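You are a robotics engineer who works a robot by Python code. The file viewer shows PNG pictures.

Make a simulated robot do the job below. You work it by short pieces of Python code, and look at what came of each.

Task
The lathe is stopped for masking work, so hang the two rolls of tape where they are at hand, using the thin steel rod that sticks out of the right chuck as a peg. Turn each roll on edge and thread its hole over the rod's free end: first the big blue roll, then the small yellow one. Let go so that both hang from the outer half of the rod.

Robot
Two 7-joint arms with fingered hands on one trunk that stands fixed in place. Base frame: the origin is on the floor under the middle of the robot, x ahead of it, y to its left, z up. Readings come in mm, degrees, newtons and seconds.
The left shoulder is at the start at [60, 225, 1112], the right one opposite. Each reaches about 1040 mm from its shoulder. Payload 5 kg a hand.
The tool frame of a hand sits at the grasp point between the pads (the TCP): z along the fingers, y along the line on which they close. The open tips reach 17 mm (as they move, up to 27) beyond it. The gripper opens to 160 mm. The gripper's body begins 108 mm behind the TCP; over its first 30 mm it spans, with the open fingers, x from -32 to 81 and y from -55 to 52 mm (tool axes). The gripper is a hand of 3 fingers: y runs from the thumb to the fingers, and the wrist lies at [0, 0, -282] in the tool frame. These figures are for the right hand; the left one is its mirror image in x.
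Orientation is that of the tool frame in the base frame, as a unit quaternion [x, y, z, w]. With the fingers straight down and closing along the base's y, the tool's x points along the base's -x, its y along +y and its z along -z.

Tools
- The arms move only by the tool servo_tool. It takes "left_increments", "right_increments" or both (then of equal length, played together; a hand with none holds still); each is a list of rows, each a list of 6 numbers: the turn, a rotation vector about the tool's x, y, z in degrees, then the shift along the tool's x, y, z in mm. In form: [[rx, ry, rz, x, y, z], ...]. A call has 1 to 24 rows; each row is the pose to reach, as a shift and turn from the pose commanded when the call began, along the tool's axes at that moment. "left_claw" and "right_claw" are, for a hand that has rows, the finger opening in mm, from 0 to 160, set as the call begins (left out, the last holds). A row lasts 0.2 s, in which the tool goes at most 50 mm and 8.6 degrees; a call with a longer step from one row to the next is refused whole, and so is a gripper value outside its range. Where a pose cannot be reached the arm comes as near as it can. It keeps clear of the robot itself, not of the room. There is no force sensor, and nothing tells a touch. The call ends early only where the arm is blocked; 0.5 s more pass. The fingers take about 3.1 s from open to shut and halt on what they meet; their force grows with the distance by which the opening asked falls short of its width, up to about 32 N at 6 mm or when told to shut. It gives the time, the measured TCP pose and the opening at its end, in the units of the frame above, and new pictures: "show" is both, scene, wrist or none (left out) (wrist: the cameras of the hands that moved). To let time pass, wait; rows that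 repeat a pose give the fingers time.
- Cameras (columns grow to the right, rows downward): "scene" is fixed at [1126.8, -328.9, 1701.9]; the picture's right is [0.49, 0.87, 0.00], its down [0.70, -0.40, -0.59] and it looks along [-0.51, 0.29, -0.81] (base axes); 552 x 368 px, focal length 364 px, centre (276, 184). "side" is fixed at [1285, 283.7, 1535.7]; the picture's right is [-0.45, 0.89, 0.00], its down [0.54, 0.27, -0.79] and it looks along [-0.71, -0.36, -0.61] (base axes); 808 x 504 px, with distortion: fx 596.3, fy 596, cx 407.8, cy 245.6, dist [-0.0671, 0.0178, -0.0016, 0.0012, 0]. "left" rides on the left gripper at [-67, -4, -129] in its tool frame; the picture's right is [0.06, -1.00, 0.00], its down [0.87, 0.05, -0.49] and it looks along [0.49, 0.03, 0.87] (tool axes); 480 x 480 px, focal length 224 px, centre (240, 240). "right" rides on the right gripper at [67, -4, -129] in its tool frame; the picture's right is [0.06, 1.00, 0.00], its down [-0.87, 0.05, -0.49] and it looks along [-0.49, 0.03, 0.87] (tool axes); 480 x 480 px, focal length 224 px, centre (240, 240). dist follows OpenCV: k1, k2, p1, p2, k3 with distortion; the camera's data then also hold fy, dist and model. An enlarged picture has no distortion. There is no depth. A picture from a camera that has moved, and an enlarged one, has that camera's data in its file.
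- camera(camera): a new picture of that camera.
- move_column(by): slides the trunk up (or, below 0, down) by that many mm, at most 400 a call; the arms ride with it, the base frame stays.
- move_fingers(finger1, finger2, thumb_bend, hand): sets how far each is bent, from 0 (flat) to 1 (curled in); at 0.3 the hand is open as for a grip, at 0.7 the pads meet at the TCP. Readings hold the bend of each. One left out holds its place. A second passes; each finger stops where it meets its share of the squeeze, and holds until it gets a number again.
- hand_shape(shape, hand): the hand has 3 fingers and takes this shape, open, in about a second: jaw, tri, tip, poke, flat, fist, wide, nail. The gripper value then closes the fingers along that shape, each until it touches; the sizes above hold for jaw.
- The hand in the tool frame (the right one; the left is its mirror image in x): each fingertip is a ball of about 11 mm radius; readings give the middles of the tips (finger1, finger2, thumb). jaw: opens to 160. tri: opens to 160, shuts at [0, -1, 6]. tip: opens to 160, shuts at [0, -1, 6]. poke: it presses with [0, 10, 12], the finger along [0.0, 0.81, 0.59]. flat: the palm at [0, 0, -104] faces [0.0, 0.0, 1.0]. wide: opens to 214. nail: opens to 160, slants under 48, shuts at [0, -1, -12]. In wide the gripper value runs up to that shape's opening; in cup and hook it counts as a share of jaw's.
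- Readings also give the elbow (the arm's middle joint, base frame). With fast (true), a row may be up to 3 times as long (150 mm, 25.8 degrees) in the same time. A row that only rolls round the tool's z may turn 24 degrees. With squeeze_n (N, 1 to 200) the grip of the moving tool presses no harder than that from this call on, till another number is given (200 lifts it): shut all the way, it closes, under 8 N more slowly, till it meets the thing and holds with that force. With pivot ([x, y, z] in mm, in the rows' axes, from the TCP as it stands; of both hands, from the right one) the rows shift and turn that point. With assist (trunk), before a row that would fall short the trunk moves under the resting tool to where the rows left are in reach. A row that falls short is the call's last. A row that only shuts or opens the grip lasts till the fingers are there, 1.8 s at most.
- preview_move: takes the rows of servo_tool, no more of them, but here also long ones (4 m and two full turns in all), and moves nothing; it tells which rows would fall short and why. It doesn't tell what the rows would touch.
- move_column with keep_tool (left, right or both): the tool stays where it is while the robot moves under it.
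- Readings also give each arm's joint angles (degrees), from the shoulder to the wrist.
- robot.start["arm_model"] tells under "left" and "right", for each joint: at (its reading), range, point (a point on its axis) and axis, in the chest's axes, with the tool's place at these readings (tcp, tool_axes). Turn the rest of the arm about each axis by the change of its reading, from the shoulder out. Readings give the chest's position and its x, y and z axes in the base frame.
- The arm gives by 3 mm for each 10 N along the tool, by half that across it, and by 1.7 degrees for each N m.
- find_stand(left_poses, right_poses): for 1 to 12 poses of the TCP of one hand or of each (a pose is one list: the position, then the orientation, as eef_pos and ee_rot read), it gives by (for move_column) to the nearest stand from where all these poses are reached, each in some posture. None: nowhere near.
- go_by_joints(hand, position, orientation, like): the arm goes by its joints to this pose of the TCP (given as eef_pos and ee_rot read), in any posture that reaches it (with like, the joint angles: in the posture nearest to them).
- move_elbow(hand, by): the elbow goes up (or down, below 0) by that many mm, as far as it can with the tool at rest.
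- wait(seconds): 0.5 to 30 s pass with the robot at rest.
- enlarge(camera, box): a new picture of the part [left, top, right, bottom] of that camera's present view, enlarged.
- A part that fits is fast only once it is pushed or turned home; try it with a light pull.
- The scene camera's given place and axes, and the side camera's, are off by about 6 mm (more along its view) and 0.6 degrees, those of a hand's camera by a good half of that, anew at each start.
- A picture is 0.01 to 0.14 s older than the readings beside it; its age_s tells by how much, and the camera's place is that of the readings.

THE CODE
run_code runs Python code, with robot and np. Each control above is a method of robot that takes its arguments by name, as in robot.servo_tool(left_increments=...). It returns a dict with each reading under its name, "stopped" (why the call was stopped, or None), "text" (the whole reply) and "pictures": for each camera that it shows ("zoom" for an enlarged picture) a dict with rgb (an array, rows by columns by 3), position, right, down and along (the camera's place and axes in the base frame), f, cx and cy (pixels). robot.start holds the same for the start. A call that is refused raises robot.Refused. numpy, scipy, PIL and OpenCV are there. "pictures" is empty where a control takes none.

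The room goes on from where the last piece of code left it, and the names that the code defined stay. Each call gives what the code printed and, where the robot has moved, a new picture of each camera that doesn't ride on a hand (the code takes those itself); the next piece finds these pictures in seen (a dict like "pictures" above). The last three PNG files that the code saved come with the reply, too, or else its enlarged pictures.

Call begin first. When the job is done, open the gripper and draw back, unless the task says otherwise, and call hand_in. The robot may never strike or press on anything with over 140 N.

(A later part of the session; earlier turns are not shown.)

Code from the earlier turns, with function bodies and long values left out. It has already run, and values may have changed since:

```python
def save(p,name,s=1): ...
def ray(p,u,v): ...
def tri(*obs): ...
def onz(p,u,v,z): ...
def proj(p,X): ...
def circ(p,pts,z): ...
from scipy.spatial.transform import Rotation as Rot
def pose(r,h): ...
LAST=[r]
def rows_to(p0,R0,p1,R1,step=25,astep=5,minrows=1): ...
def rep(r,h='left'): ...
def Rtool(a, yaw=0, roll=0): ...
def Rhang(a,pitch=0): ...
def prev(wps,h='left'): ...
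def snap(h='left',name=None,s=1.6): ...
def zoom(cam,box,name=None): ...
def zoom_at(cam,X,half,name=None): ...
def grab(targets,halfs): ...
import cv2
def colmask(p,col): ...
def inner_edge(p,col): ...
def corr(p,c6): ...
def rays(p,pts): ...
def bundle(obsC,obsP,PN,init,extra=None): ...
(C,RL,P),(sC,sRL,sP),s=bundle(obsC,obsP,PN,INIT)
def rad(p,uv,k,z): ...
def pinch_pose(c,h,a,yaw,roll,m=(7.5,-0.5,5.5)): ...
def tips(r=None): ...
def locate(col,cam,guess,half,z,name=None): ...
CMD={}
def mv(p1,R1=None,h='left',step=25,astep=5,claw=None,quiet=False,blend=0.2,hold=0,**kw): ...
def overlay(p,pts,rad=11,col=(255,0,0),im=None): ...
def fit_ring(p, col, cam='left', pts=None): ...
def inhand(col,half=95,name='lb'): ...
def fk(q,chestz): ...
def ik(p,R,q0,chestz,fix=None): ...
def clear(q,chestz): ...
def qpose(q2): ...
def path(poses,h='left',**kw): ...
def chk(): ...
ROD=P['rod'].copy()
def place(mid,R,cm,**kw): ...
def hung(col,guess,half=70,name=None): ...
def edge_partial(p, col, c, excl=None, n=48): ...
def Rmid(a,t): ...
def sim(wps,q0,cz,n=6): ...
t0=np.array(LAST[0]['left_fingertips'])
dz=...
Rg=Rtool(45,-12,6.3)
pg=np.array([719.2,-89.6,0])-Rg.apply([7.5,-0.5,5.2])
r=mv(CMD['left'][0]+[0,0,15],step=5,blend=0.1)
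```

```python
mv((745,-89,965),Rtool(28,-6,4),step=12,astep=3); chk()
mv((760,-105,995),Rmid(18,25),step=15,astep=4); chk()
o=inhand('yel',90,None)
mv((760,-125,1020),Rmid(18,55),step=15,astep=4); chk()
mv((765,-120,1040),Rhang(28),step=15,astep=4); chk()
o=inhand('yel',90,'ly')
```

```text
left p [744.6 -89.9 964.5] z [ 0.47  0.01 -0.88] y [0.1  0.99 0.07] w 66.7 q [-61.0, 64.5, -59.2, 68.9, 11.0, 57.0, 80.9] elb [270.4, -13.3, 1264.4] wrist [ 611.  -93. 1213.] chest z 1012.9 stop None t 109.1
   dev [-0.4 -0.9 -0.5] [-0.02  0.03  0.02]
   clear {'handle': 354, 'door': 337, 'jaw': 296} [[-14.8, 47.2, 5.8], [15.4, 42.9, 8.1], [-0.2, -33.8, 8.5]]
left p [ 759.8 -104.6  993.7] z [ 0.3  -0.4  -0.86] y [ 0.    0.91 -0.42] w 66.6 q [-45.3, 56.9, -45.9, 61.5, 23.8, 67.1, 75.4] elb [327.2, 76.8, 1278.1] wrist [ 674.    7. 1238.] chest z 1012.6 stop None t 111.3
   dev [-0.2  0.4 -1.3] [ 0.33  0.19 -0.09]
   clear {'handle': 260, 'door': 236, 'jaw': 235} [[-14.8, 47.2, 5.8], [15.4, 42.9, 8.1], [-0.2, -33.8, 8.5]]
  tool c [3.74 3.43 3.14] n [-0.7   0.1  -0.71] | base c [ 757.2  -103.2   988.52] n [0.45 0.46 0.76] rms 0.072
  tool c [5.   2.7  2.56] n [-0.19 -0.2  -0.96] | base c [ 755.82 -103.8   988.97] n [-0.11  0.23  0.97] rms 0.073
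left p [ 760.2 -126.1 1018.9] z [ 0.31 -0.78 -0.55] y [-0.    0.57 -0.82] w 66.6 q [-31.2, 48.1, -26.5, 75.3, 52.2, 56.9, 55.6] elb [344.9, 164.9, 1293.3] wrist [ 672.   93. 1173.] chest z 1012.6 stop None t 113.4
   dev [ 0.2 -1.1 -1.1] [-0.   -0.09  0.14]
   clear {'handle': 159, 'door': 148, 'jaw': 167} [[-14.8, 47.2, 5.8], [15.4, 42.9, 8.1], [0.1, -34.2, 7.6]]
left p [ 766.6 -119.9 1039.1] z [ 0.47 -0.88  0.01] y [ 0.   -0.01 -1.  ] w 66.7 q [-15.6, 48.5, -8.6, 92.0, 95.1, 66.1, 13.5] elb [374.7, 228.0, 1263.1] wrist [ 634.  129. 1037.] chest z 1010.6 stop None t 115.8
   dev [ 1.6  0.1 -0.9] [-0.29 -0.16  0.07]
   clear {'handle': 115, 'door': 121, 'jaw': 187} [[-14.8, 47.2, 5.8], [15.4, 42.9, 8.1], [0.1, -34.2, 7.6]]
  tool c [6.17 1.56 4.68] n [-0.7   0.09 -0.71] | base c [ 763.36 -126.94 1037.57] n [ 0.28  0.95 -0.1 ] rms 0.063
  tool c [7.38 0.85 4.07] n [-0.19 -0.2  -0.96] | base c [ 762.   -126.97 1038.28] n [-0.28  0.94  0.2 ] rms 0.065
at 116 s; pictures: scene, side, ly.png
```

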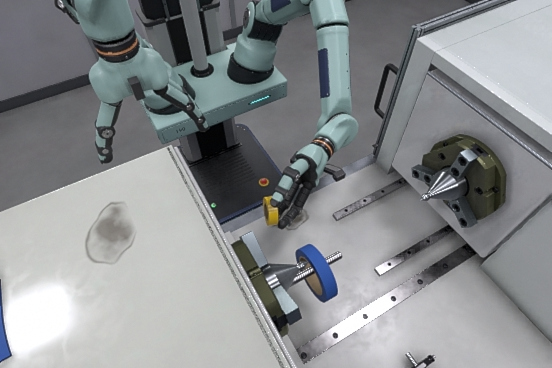

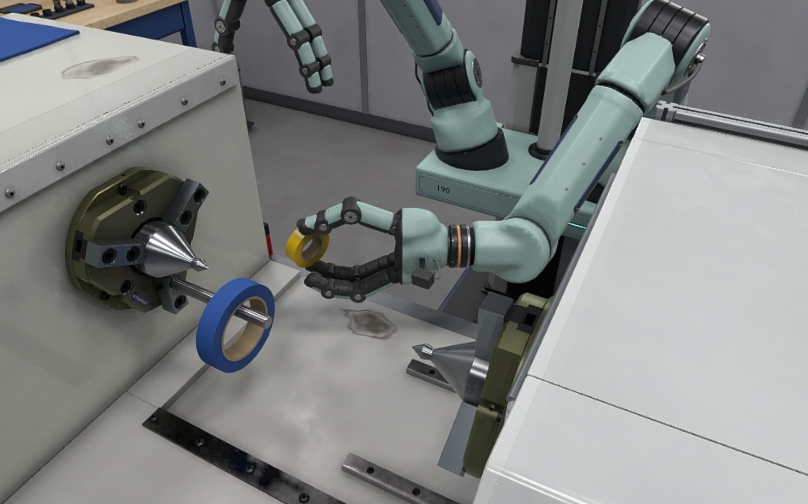

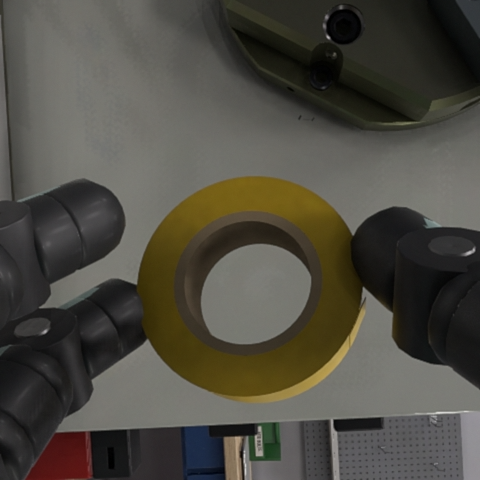

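```python
BT=np.c_[[0.0614,-0.9982,-0.001],[0.8694,0.0539,-0.4912],[0.4903,0.0294,0.8711]]; PT=np.array([-67,-4,-129.])
def tool_of(p):
    B=np.c_[p['right'],p['down'],p['along']]; R=Rot.from_matrix(B@BT.T); return np.array(p['position'])-R.apply(PT),R
def inhand2(col,half=90,name=None,nref=(-0.7,0.1,-0.71)):
    pm,Rm=CMD['left']; p=zoom_at('left',pm+Rm.apply([4,3,3]),half,name); pt,Rt=tool_of(p)
    c,n,e=max(fit_ring(p,col),key=lambda o:Rt.inv().apply(o[1])@np.array(nref))
    print('  tool c',Rt.inv().apply(c-pt),'n',Rt.inv().apply(n),'| base c',c,'n',n,'rms',round(e,3),'campose-cmd',pt-pm,(Rt*Rm.inv()).as_rotvec(degrees=True))
    return Rt.inv().apply(c-pt),Rt.inv().apply(n),p
ct,nt,p=inhand2('yel')
ym_t=ct-9.25*nt
Ry=Rot.from_euler('x',5.5,degrees=True)*Rhang(49)
print(Ry.apply(nt))
place((840,-65,1058),Ry,ym_t,step=15,astep=3); chk()
ct,nt,p=inhand2('yel'); ym_t=ct-9.25*nt
place((880,-50,1059),Ry,ym_t,step=10); chk()
ct,nt,p=inhand2('yel',name='ly')
```

```text
tool c [4.55 4.64 4.81] n [-0.7   0.09 -0.71] | base c [ 763.35 -126.75 1037.59] n [ 0.28  0.95 -0.09] rms 0.081 campose-cmd [-0.23 -0.38  2.4 ] [ 0.01 -0.05  0.1 ]
[-0.07  1.    0.  ]
left p [ 839.7  -48.4 1062.1] z [ 0.75 -0.65 -0.06] y [ 0.    0.1  -0.99] w 66.7 q [-20.6, 44.5, -14.5, 92.8, 120.6, 50.4, 6.4] elb [351.4, 220.0, 1291.5] wrist [ 627.  136. 1080.] chest z 1010.6 stop None t 117.8
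   dev [ 1.   1.3 -1.2] [ 0.05 -0.05 -0.08]
   clear {'handle': 116, 'door': 118, 'jaw': 155} [[-14.8, 47.2, 5.8], [15.4, 42.9, 8.1], [0.1, -34.2, 7.6]]
  tool c [4.69 4.68 5.05] n [-0.7   0.1  -0.71] | base c [ 840.95  -54.9  1058.78] n [-0.08  1.   -0.  ] rms 0.051 campose-cmd [1.34 0.86 1.08] [0.11 0.07 0.03]
left p [ 880.3  -34.7 1065.6] z [ 0.76 -0.65 -0.06] y [ 0.    0.1  -0.99] w 66.7 q [-17.5, 48.1, -13.8, 83.7, 114.9, 47.7, 14.4] elb [372.5, 223.9, 1265.4] wrist [ 667.  149. 1083.] chest z 1010.6 stop None t 119.1
   dev [ 1.7 -0.3  1.3] [ 0.05 -0.06  0.13]
   clear {'handle': 94, 'door': 94, 'jaw': 118} [[-14.8, 47.2, 5.8], [15.4, 42.9, 8.1], [0.1, -34.2, 7.6]]
  tool c [4.4  4.61 4.62] n [-0.71  0.1  -0.7 ] | base c [ 879.54  -40.99 1061.48] n [-0.06  1.   -0.  ] rms 0.082 campose-cmd [ 0.03 -0.65  2.14] [0.06 0.02 0.03]
at 119 s; pictures: scene, side, ly.png
```

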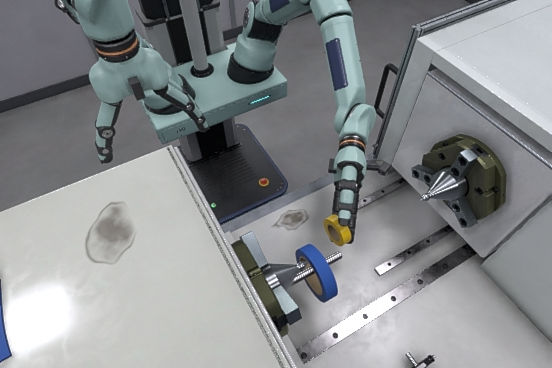

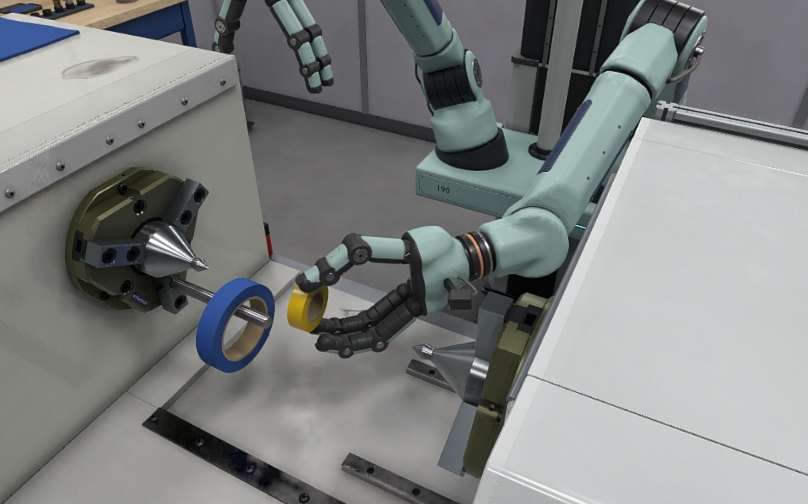

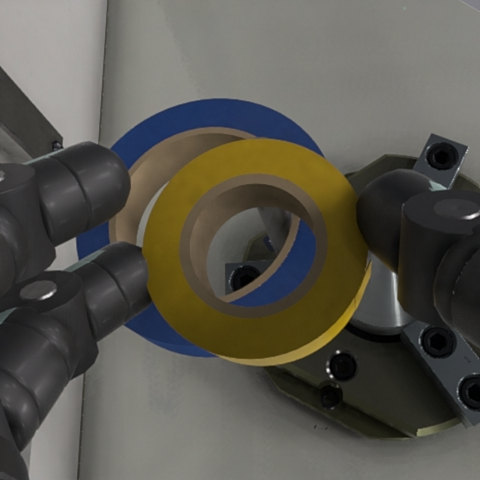

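```python
ym_t=np.array([4.5,4.65,4.8])-9.25*np.array([-0.705,0.1,-0.705])
place((924.5,-54,1059),Ry,ym_t,step=8); chk()
ct,nt,p=inhand2('yel',half=60,name='ly'); PY=p
p=zoom_at('side',(923,-65,1060),45,'s1')
p=zoom_at('scene',(923,-70,1060),32,'s2')
```

```text
left p [ 923.4  -38.3 1064. ] z [ 0.76 -0.65 -0.07] y [-0.    0.1  -0.99] w 66.7 q [-15.8, 54.0, -13.1, 71.6, 109.7, 44.0, 23.7] elb [395.4, 217.4, 1234.9] wrist [ 711.  146. 1083.] chest z 1010.6 stop None t 120.8
   dev [ 0.2  0.4 -0.2] [ 0.16  0.09 -0.  ]
   clear {'handle': 91, 'door': 88, 'jaw': 93} [[-14.8, 47.2, 5.8], [15.4, 42.9, 8.1], [0.1, -34.2, 7.6]]
  tool c [4.44 4.6  4.73] n [-0.71  0.1  -0.7 ] | base c [ 923.18  -44.56 1059.44] n [-0.06  1.   -0.01] rms 0.041 campose-cmd [-0.7   0.03  0.47] [ 0.09  0.02 -0.03]
at 121 s; pictures: scene, side, ly.png, s1.png, s2.png
```

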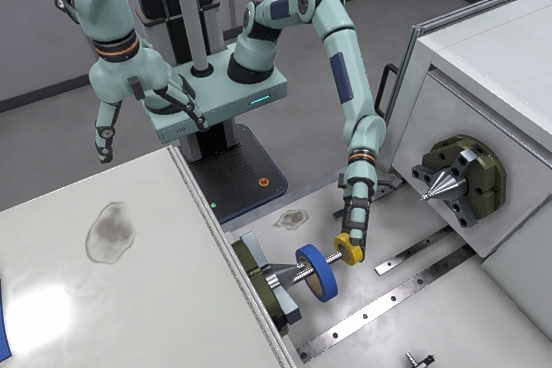

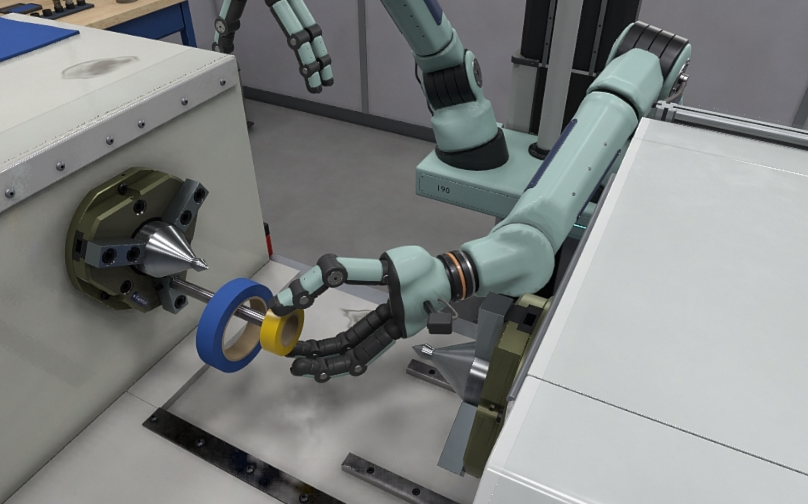

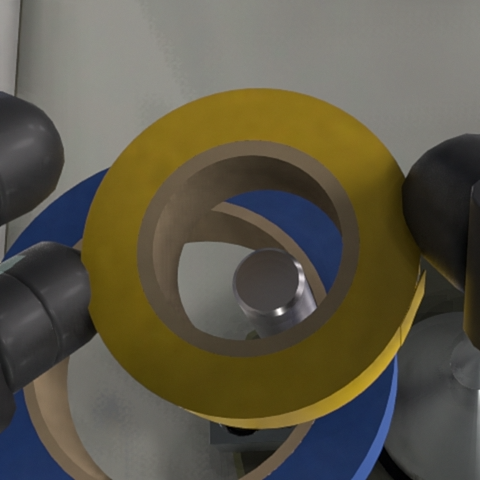

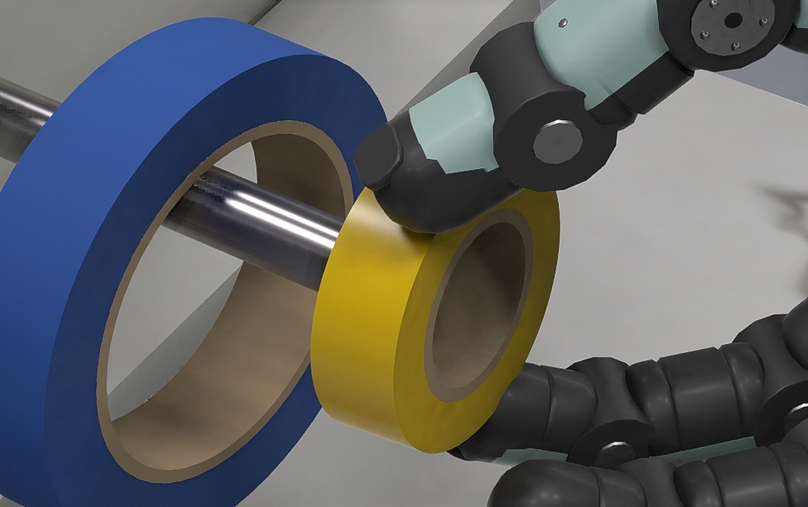

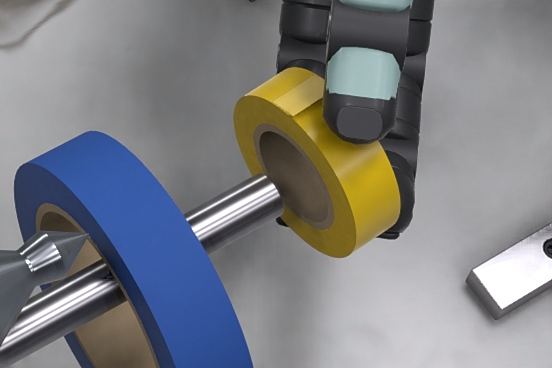

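```python
qy=corr(PY,C['left']); o_,d_=ray(qy,268,281); re=o_+d_*(ROD[1]-o_[1])/d_[1]; print('rod end',re)
pt,Rt=tool_of(PY); mid=pt+Rt.apply(ym_t); print('hole mid',mid,'offset',re-mid)
off=re-mid; base=CMD['left'][0]+CMD['left'][1].apply(ym_t)
X,Zr=base[0]+off[0],base[2]+off[2]; print(X,Zr)
Ry2=Rot.from_euler('x',5.7,degrees=True)*Rhang(46)
place((X,-74,Zr-0.5),Ry,ym_t,step=5,blend=0); chk()
place((X,-95,Zr-3),Ry2,ym_t,step=5,blend=0); chk()
p=zoom_at('left',(923,-85,1058),60,'ly'); PY2=p
p=zoom_at('side',(923,-95,1058),45,'s1')
p=zoom_at('scene',(923,-100,1058),32,'s2')
```

```text
rod end [ 925.99  -73.63 1059.27]
hole mid [ 923.83  -53.89 1059.4 ] offset [  2.16 -19.75  -0.13]
926.6978302522875 1058.8176355211976
left p [ 925.8  -57.8 1063.4] z [ 0.75 -0.65 -0.06] y [ 0.    0.1  -0.99] w 66.7 q [-17.0, 55.3, -12.7, 70.2, 111.7, 42.3, 23.3] elb [397.3, 204.6, 1230.5] wrist [ 713.  127. 1081.] chest z 1010.6 stop None t 122.2
   dev [ 0.4  0.9 -0.1] [ 0.05 -0.05 -0.08]
   clear {'handle': 107, 'door': 105, 'jaw': 107} [[-14.8, 47.2, 5.8], [15.4, 42.9, 8.1], [0.1, -34.2, 7.6]]
left p [ 927.2  -79.  1061.3] z [ 0.72 -0.69 -0.07] y [ 0.01  0.1  -0.99] w 66.7 q [-16.8, 57.5, -11.8, 66.0, 106.3, 42.5, 28.1] elb [405.7, 200.9, 1217.6] wrist [ 724.  116. 1080.] chest z 1010.6 stop None t 124.2
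   dev [1.  0.7 0.2] [-0.01 -0.32  0.1 ]
   clear {'handle': 112, 'door': 111, 'jaw': 107} [[-14.8, 47.2, 5.8], [15.4, 42.9, 8.1], [0.1, -34.2, 7.6]]
at 124 s; pictures: scene, side, ly.png, s1.png, s2.png
```

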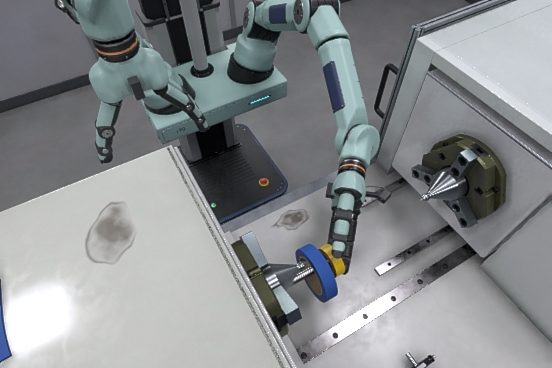

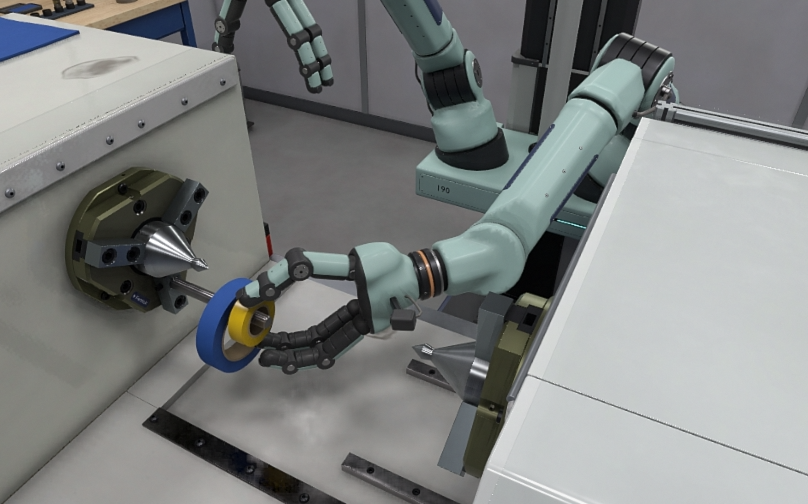

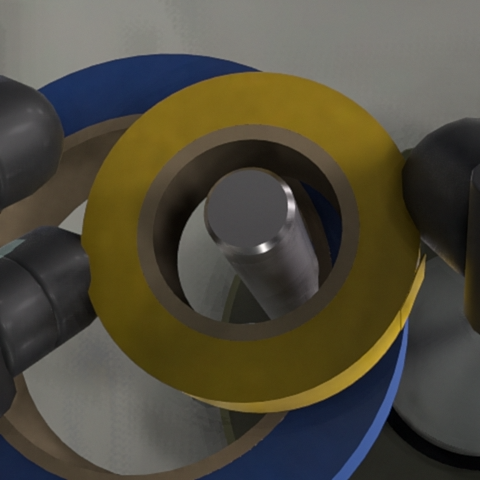

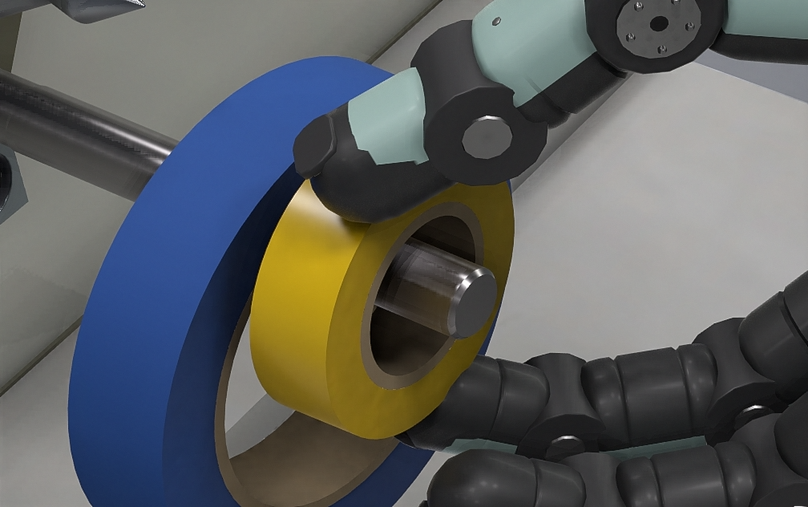

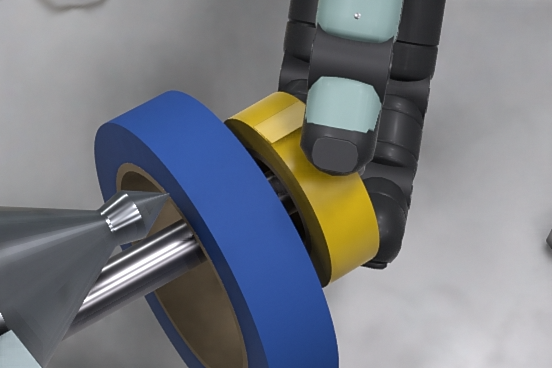

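```python
qy=corr(PY2,C['left']); pt,Rt=tool_of(PY2); mid=pt+Rt.apply(ym_t)
o_,d_=ray(qy,249,208); re=o_+d_*(ROD[1]-o_[1])/d_[1]; print('rod end',re,'hole mid',mid,'offset',re-mid)
off=re-mid; base=CMD['left'][0]+CMD['left'][1].apply(ym_t)
place((base[0]+0.7*off[0],-96,base[2]+off[2]-8.5),Ry2,ym_t,step=2.5,blend=0); chk()
p=zoom_at('left',(923,-85,1055),60,'ly')
p=zoom_at('side',(923,-95,1055),45,'s1')
```

```text
rod end [ 925.84  -73.63 1059.41] hole mid [ 926.91  -96.39 1056.68] offset [-1.08 22.76  2.73]
left p [ 924.3  -81.8 1056.6] z [ 0.72 -0.69 -0.07] y [ 0.01  0.1  -0.99] w 66.7 q [-16.8, 57.8, -11.7, 66.5, 106.9, 42.8, 27.0] elb [409.2, 196.5, 1215.2] wrist [ 721.  113. 1075.] chest z 1010.6 stop None t 125.2
   dev [-1.2 -1.1  1.3] [-0.01 -0.32  0.1 ]
   clear {'handle': 114, 'door': 113, 'jaw': 111} [[-14.8, 47.2, 5.8], [15.4, 42.9, 8.1], [0.1, -34.2, 7.6]]
at 125 s; pictures: scene, side, ly.png, s1.png
```

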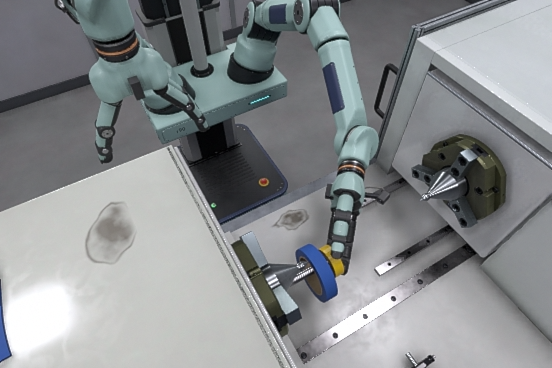

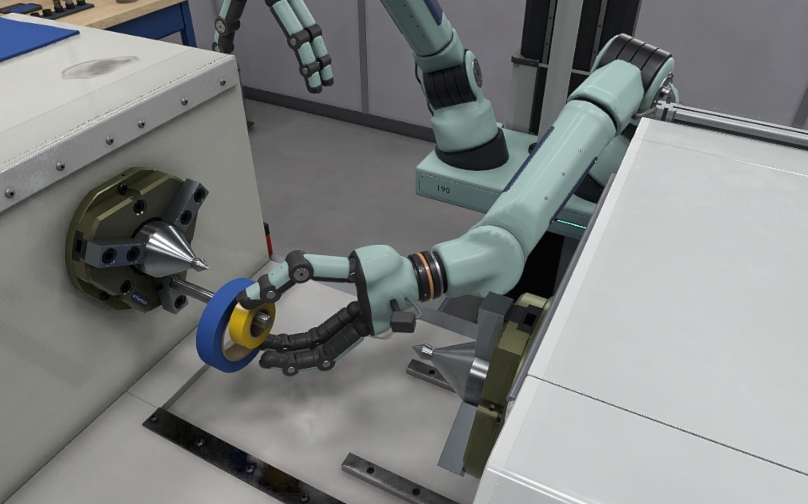

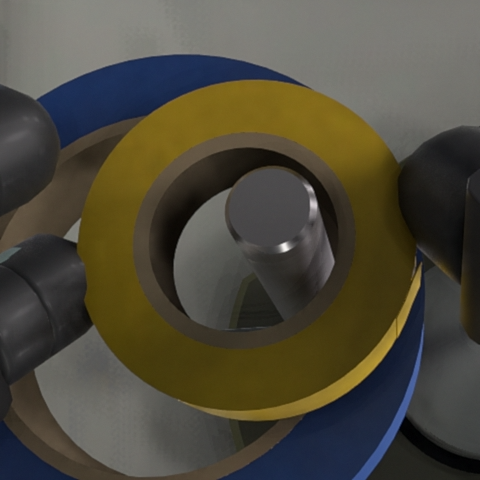

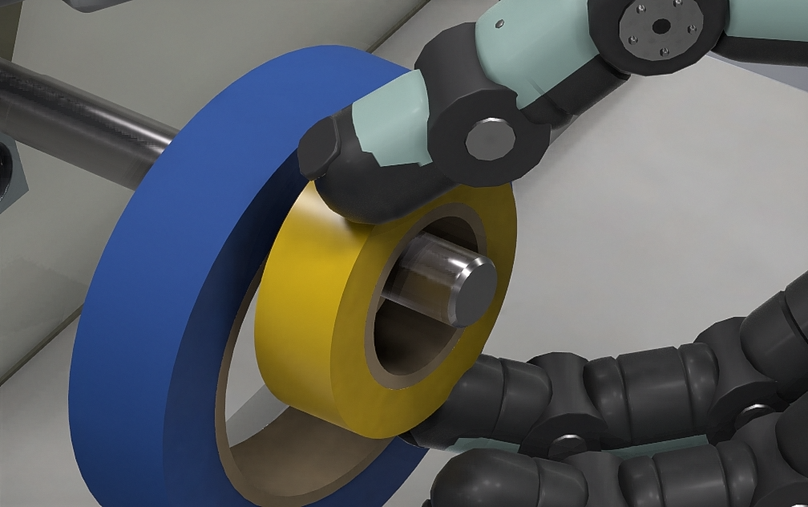

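```python
mv(CMD['left'][0]+[0,0,-0.6],blend=0,quiet=True)
r=robot.move_fingers(finger2=0.50,thumb_bend=0.52,hand='left'); LAST[0]=r; print(r['left_fingertips'],r['left_bend'])
r=mv(CMD['left'][0],claw=92,hold=4,blend=0); chk()
p=zoom_at('left',(923,-85,1055),90,'ly')
p=zoom_at('side',(923,-95,1055),55,'s1')
p=zoom_at('scene',(923,-100,1058),32,'s2')
```

```text
dev [-1.4  0.3  1.2] [-0.01 -0.32  0.1 ]
[[-14.8, 47.2, 5.8], [15.3, 50.8, 7.0], [0.2, -48.8, 4.5]] [0.52, 0.5, 0.52]
left p [ 924.1  -80.4 1055.6] z [ 0.72 -0.69 -0.06] y [ 0.01  0.1  -0.99] w 91.2 q [-16.7, 57.7, -11.7, 66.6, 107.0, 42.9, 26.8] elb [409.2, 196.5, 1215.2] wrist [ 721.  115. 1074.] chest z 1010.6 stop None t 128.5
   dev [-1.4  0.3  0.9] [-0.12 -0.27 -0.  ]
   clear {'handle': 113, 'door': 112, 'jaw': 110} [[-15.3, 56.3, 5.4], [14.6, 57.3, 6.4], [0.2, -57.9, 4.3]]
at 129 s; pictures: scene, side, ly.png, s1.png, s2.png
```

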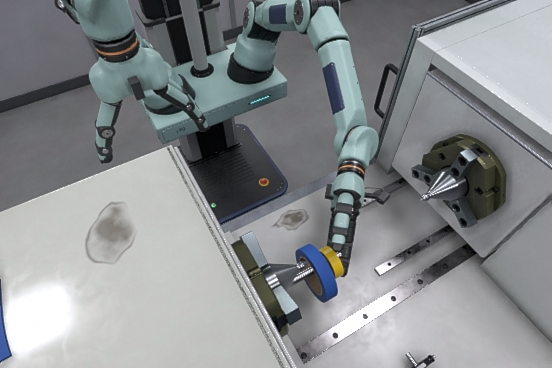

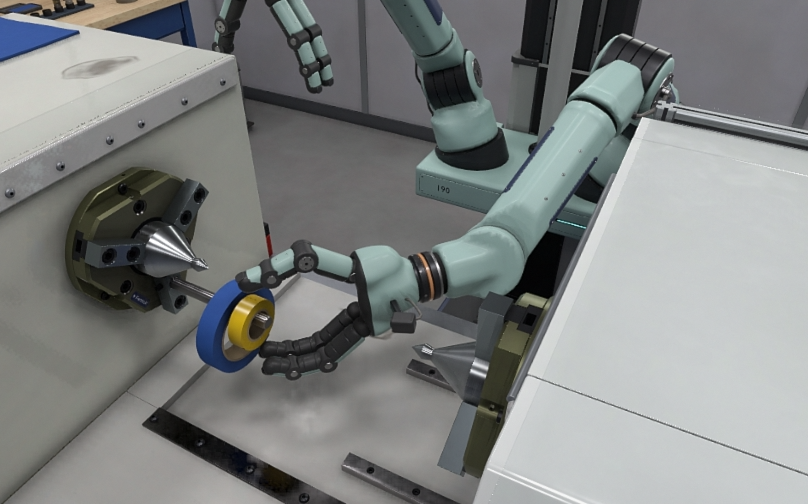

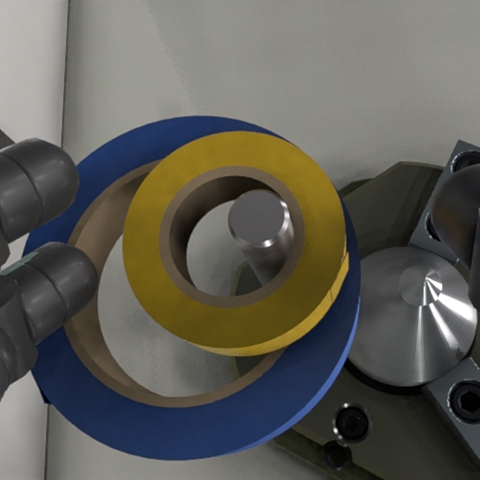

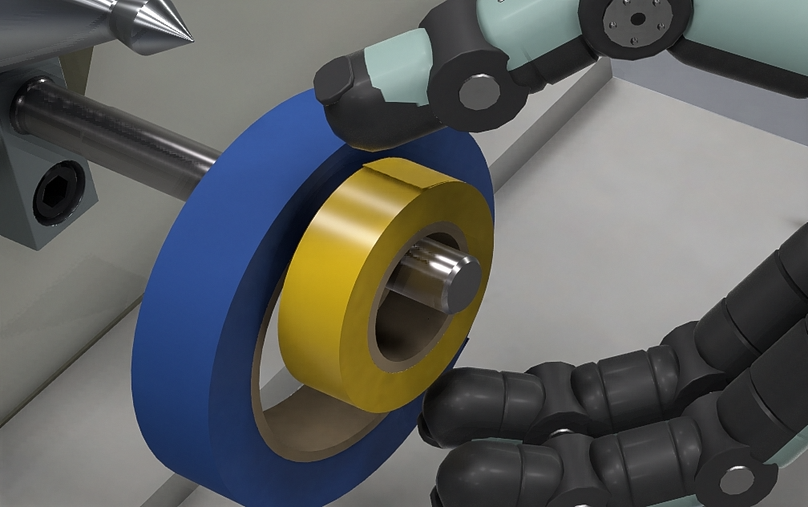

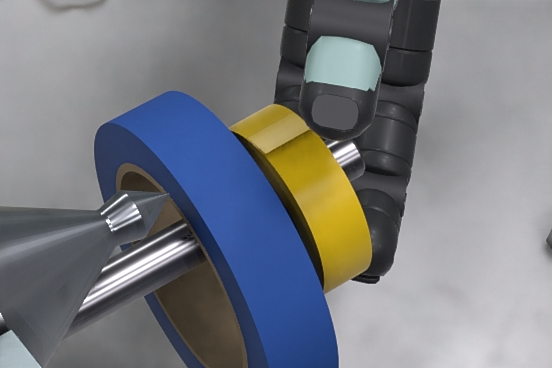

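```python
mv(CMD['left'][0]+[-35,30,0],step=8); chk()
mv((790,-60,1058),Rhang(50),step=20); chk()
mv((690,-70,1075),Rhang(50),step=25,claw=160,hold=3); chk()
def measure():
    pS=zoom_at('side',(923,-120,1045),65,'s1'); qS=corr(pS,C['side'])
    for col,g in (('yel',(923,-87,1050)),):
        uv=proj(qS,g); e=edge_partial(pS,col,uv+[-3,12]); 
        print(col,len(e),max(fit_ring(pS,col,cam='side',pts=e),key=lambda o:o[1][1]))
    return pS
pS=measure()
r=robot.wait(seconds=6); LAST[0]=r
pS2=measure()
print('image change',np.abs(cv2.GaussianBlur(pS['rgb'],(9,9),0).astype(float)-cv2.GaussianBlur(pS2['rgb'],(9,9),0)).max())
pR=zoom_at('right',(923,-140,1055),45)
def marks(p,cam,name):
    q=corr(p,C[cam]); im=p['rgb'].copy()
    for y,colr in ((-73.6,(0,255,0)),(-146,(255,0,0)),(-218,(0,255,0))):
        u,v=proj(q,(923,y,1060)); cv2.circle(im,(int(u),int(v)),4,colr,-1)
    save(im,name+'.png',1.3)
marks(pR,'right','r1'); marks(zoom_at('left',(923,-130,1050),70),'left','l1')
```

```text
left p [ 888.8  -50.  1055.8] z [ 0.72 -0.69 -0.06] y [ 0.01  0.1  -0.99] w 91.2 q [-15.8, 51.2, -11.7, 78.6, 109.6, 47.5, 18.3] elb [388.2, 221.8, 1249.6] wrist [ 685.  144. 1074.] chest z 1010.6 stop None t 130.1
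   dev [-1.7  0.7  1.1] [-0.13 -0.28  0.15]
   clear {'handle': 94, 'door': 94, 'jaw': 114} [[-15.3, 56.3, 5.4], [14.6, 57.3, 6.4], [0.2, -57.9, 4.3]]
left p [ 791.6  -59.8 1057.8] z [ 0.76 -0.65 -0.01] y [-0.  0. -1.] w 91.2 q [-21.1, 41.7, -11.8, 104.0, 127.9, 59.1, -4.2] elb [339.2, 225.5, 1304.4] wrist [ 576.  122. 1059.] chest z 1010.6 stop None t 131.8
   dev [ 1.6  0.2 -0.2] [ 0.15  0.25 -0.17]
   clear {'handle': 144, 'door': 155, 'jaw': 199} [[-15.3, 56.3, 5.4], [14.6, 57.3, 6.4], [0.2, -57.9, 4.3]]
left p [ 688.5  -69.4 1076. ] z [ 0.77 -0.64 -0.  ] y [-0.  0. -1.] w 159.9 q [-28.3, 32.1, -13.5, 122.3, 134.6, 65.4, -14.5] elb [281.3, 234.1, 1350.6] wrist [ 473.  112. 1077.] chest z 1010.3 stop None t 133.5
   dev [-1.5  0.6  1. ] [ 0.11  0.14 -0.06]
   clear {'handle': 207, 'door': 228, 'jaw': 271} [[-15.1, 91.2, 5.8], [14.9, 91.7, 5.2], [0.3, -92.5, 4.3]]
yel 31 (array([ 924.65,  -87.72, 1049.63]), array([-0.02,  1.  , -0.02]), np.float64(0.09202281097154578))
yel 31 (array([ 924.65,  -87.72, 1049.63]), array([-0.02,  1.  , -0.02]), np.float64(0.09202281097154578))
image change 2.0
at 140 s; pictures: scene, side, s1.png, r1.png, l1.png
```

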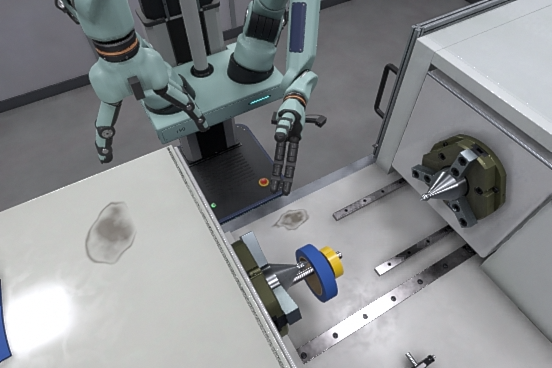

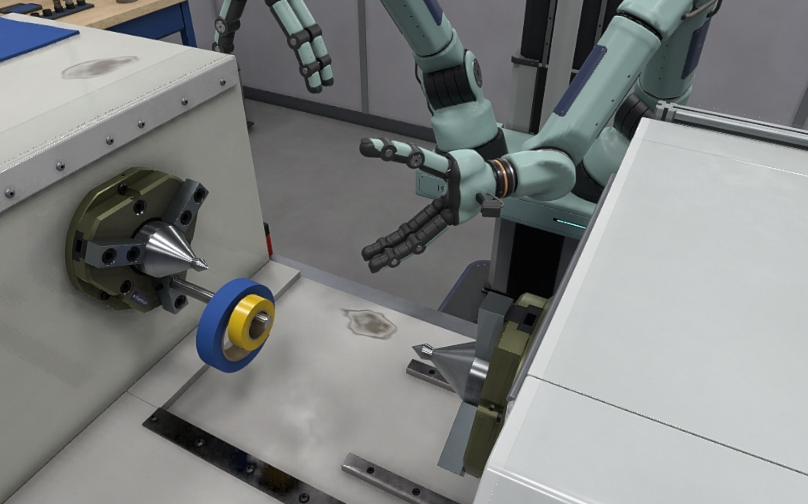

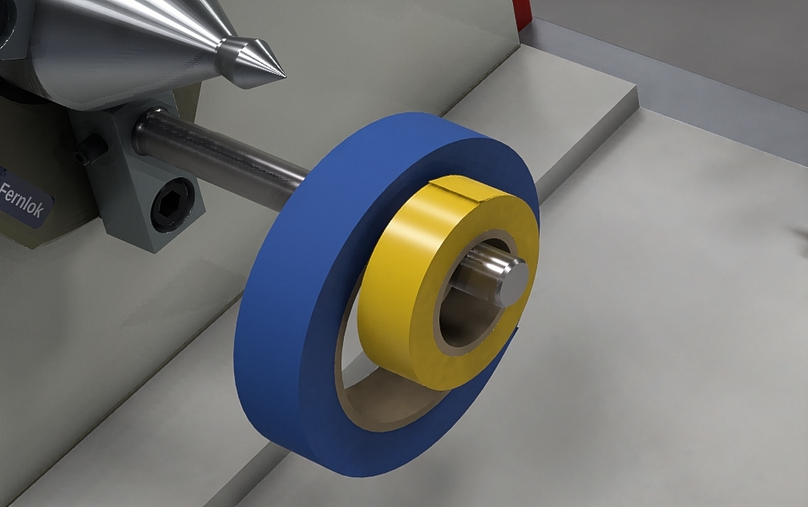

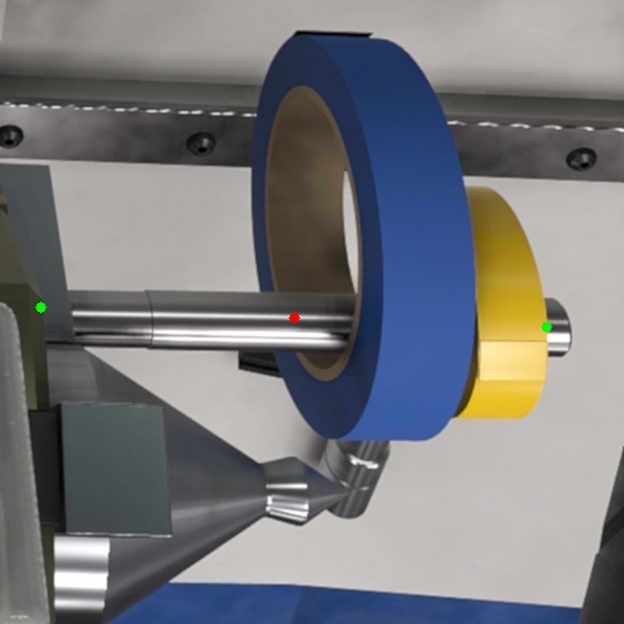

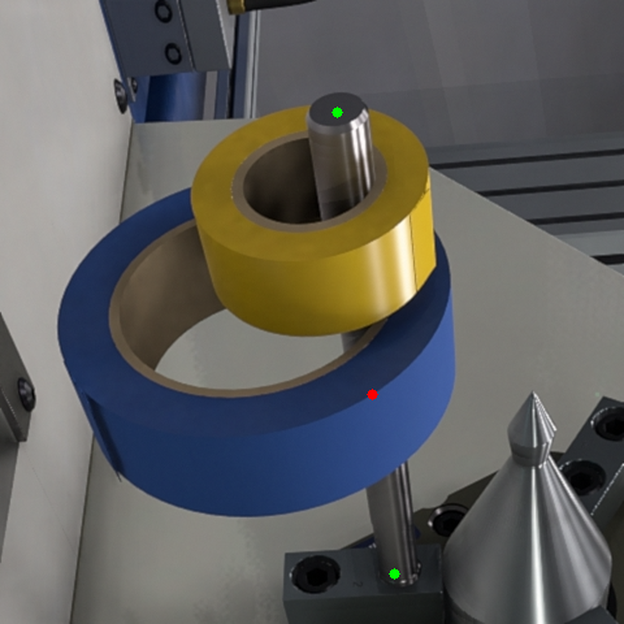

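```python
mv((625,-60,1095),Rhang(45),step=20); chk()
r=robot.wait(seconds=2); LAST[0]=r
pS3=measure()
print('image change',np.abs(cv2.GaussianBlur(pS['rgb'],(9,9),0).astype(float)-cv2.GaussianBlur(pS3['rgb'],(9,9),0)).mean())
```

```text
left p [ 625.7  -59.3 1095.9] z [ 0.71 -0.7  -0.  ] y [-0. -0. -1.] w 159.9 q [-27.9, 23.9, -12.9, 131.4, 128.6, 66.2, -13.9] elb [240.1, 266.3, 1369.8] wrist [ 426.  140. 1096.] chest z 1010.3 stop None t 140.8
   dev [0.7 0.7 0.9] [-0.03  0.07  0.15]
   clear {'handle': 223, 'door': 248, 'jaw': 308} [[-15.1, 91.2, 5.8], [14.9, 91.7, 5.2], [0.3, -92.5, 4.3]]
yel 32 (array([ 924.45,  -87.94, 1049.35]), array([-0.02,  1.  , -0.02]), np.float64(0.09212402975362825))
image change 1.2590571927015186
at 143 s; pictures: scene, side, s1.png
```

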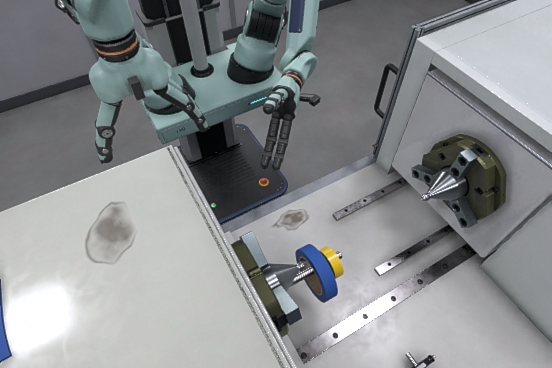

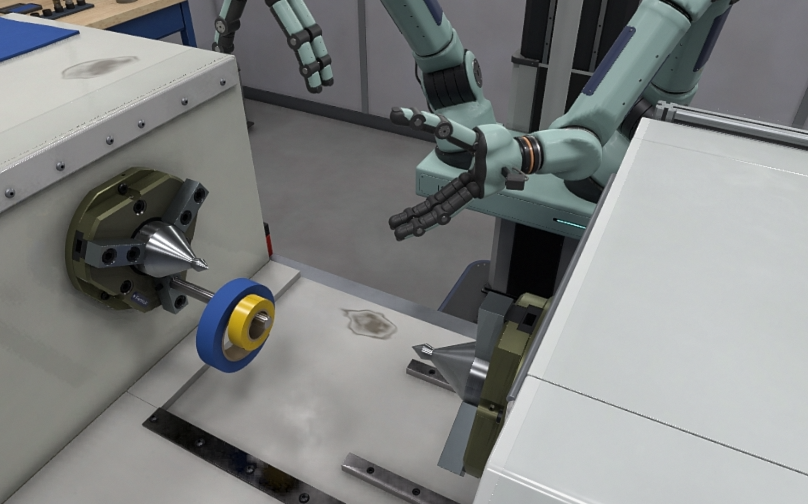

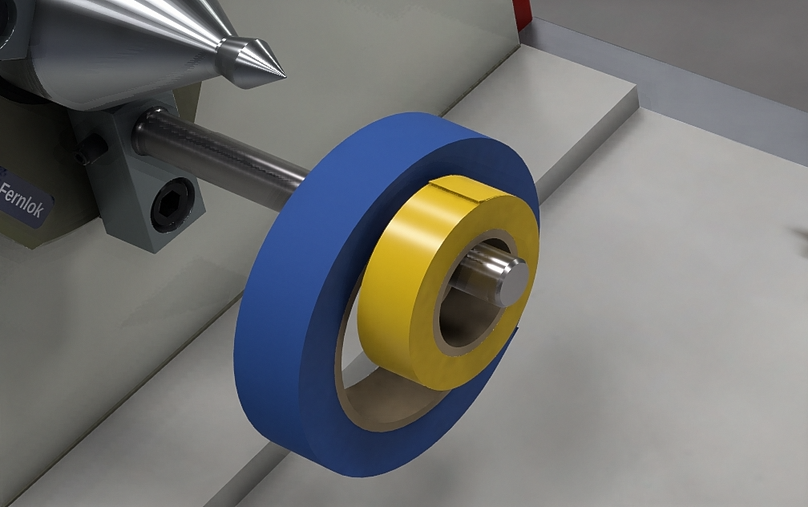

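Request:
hand_in()

```text
Handed in.
```

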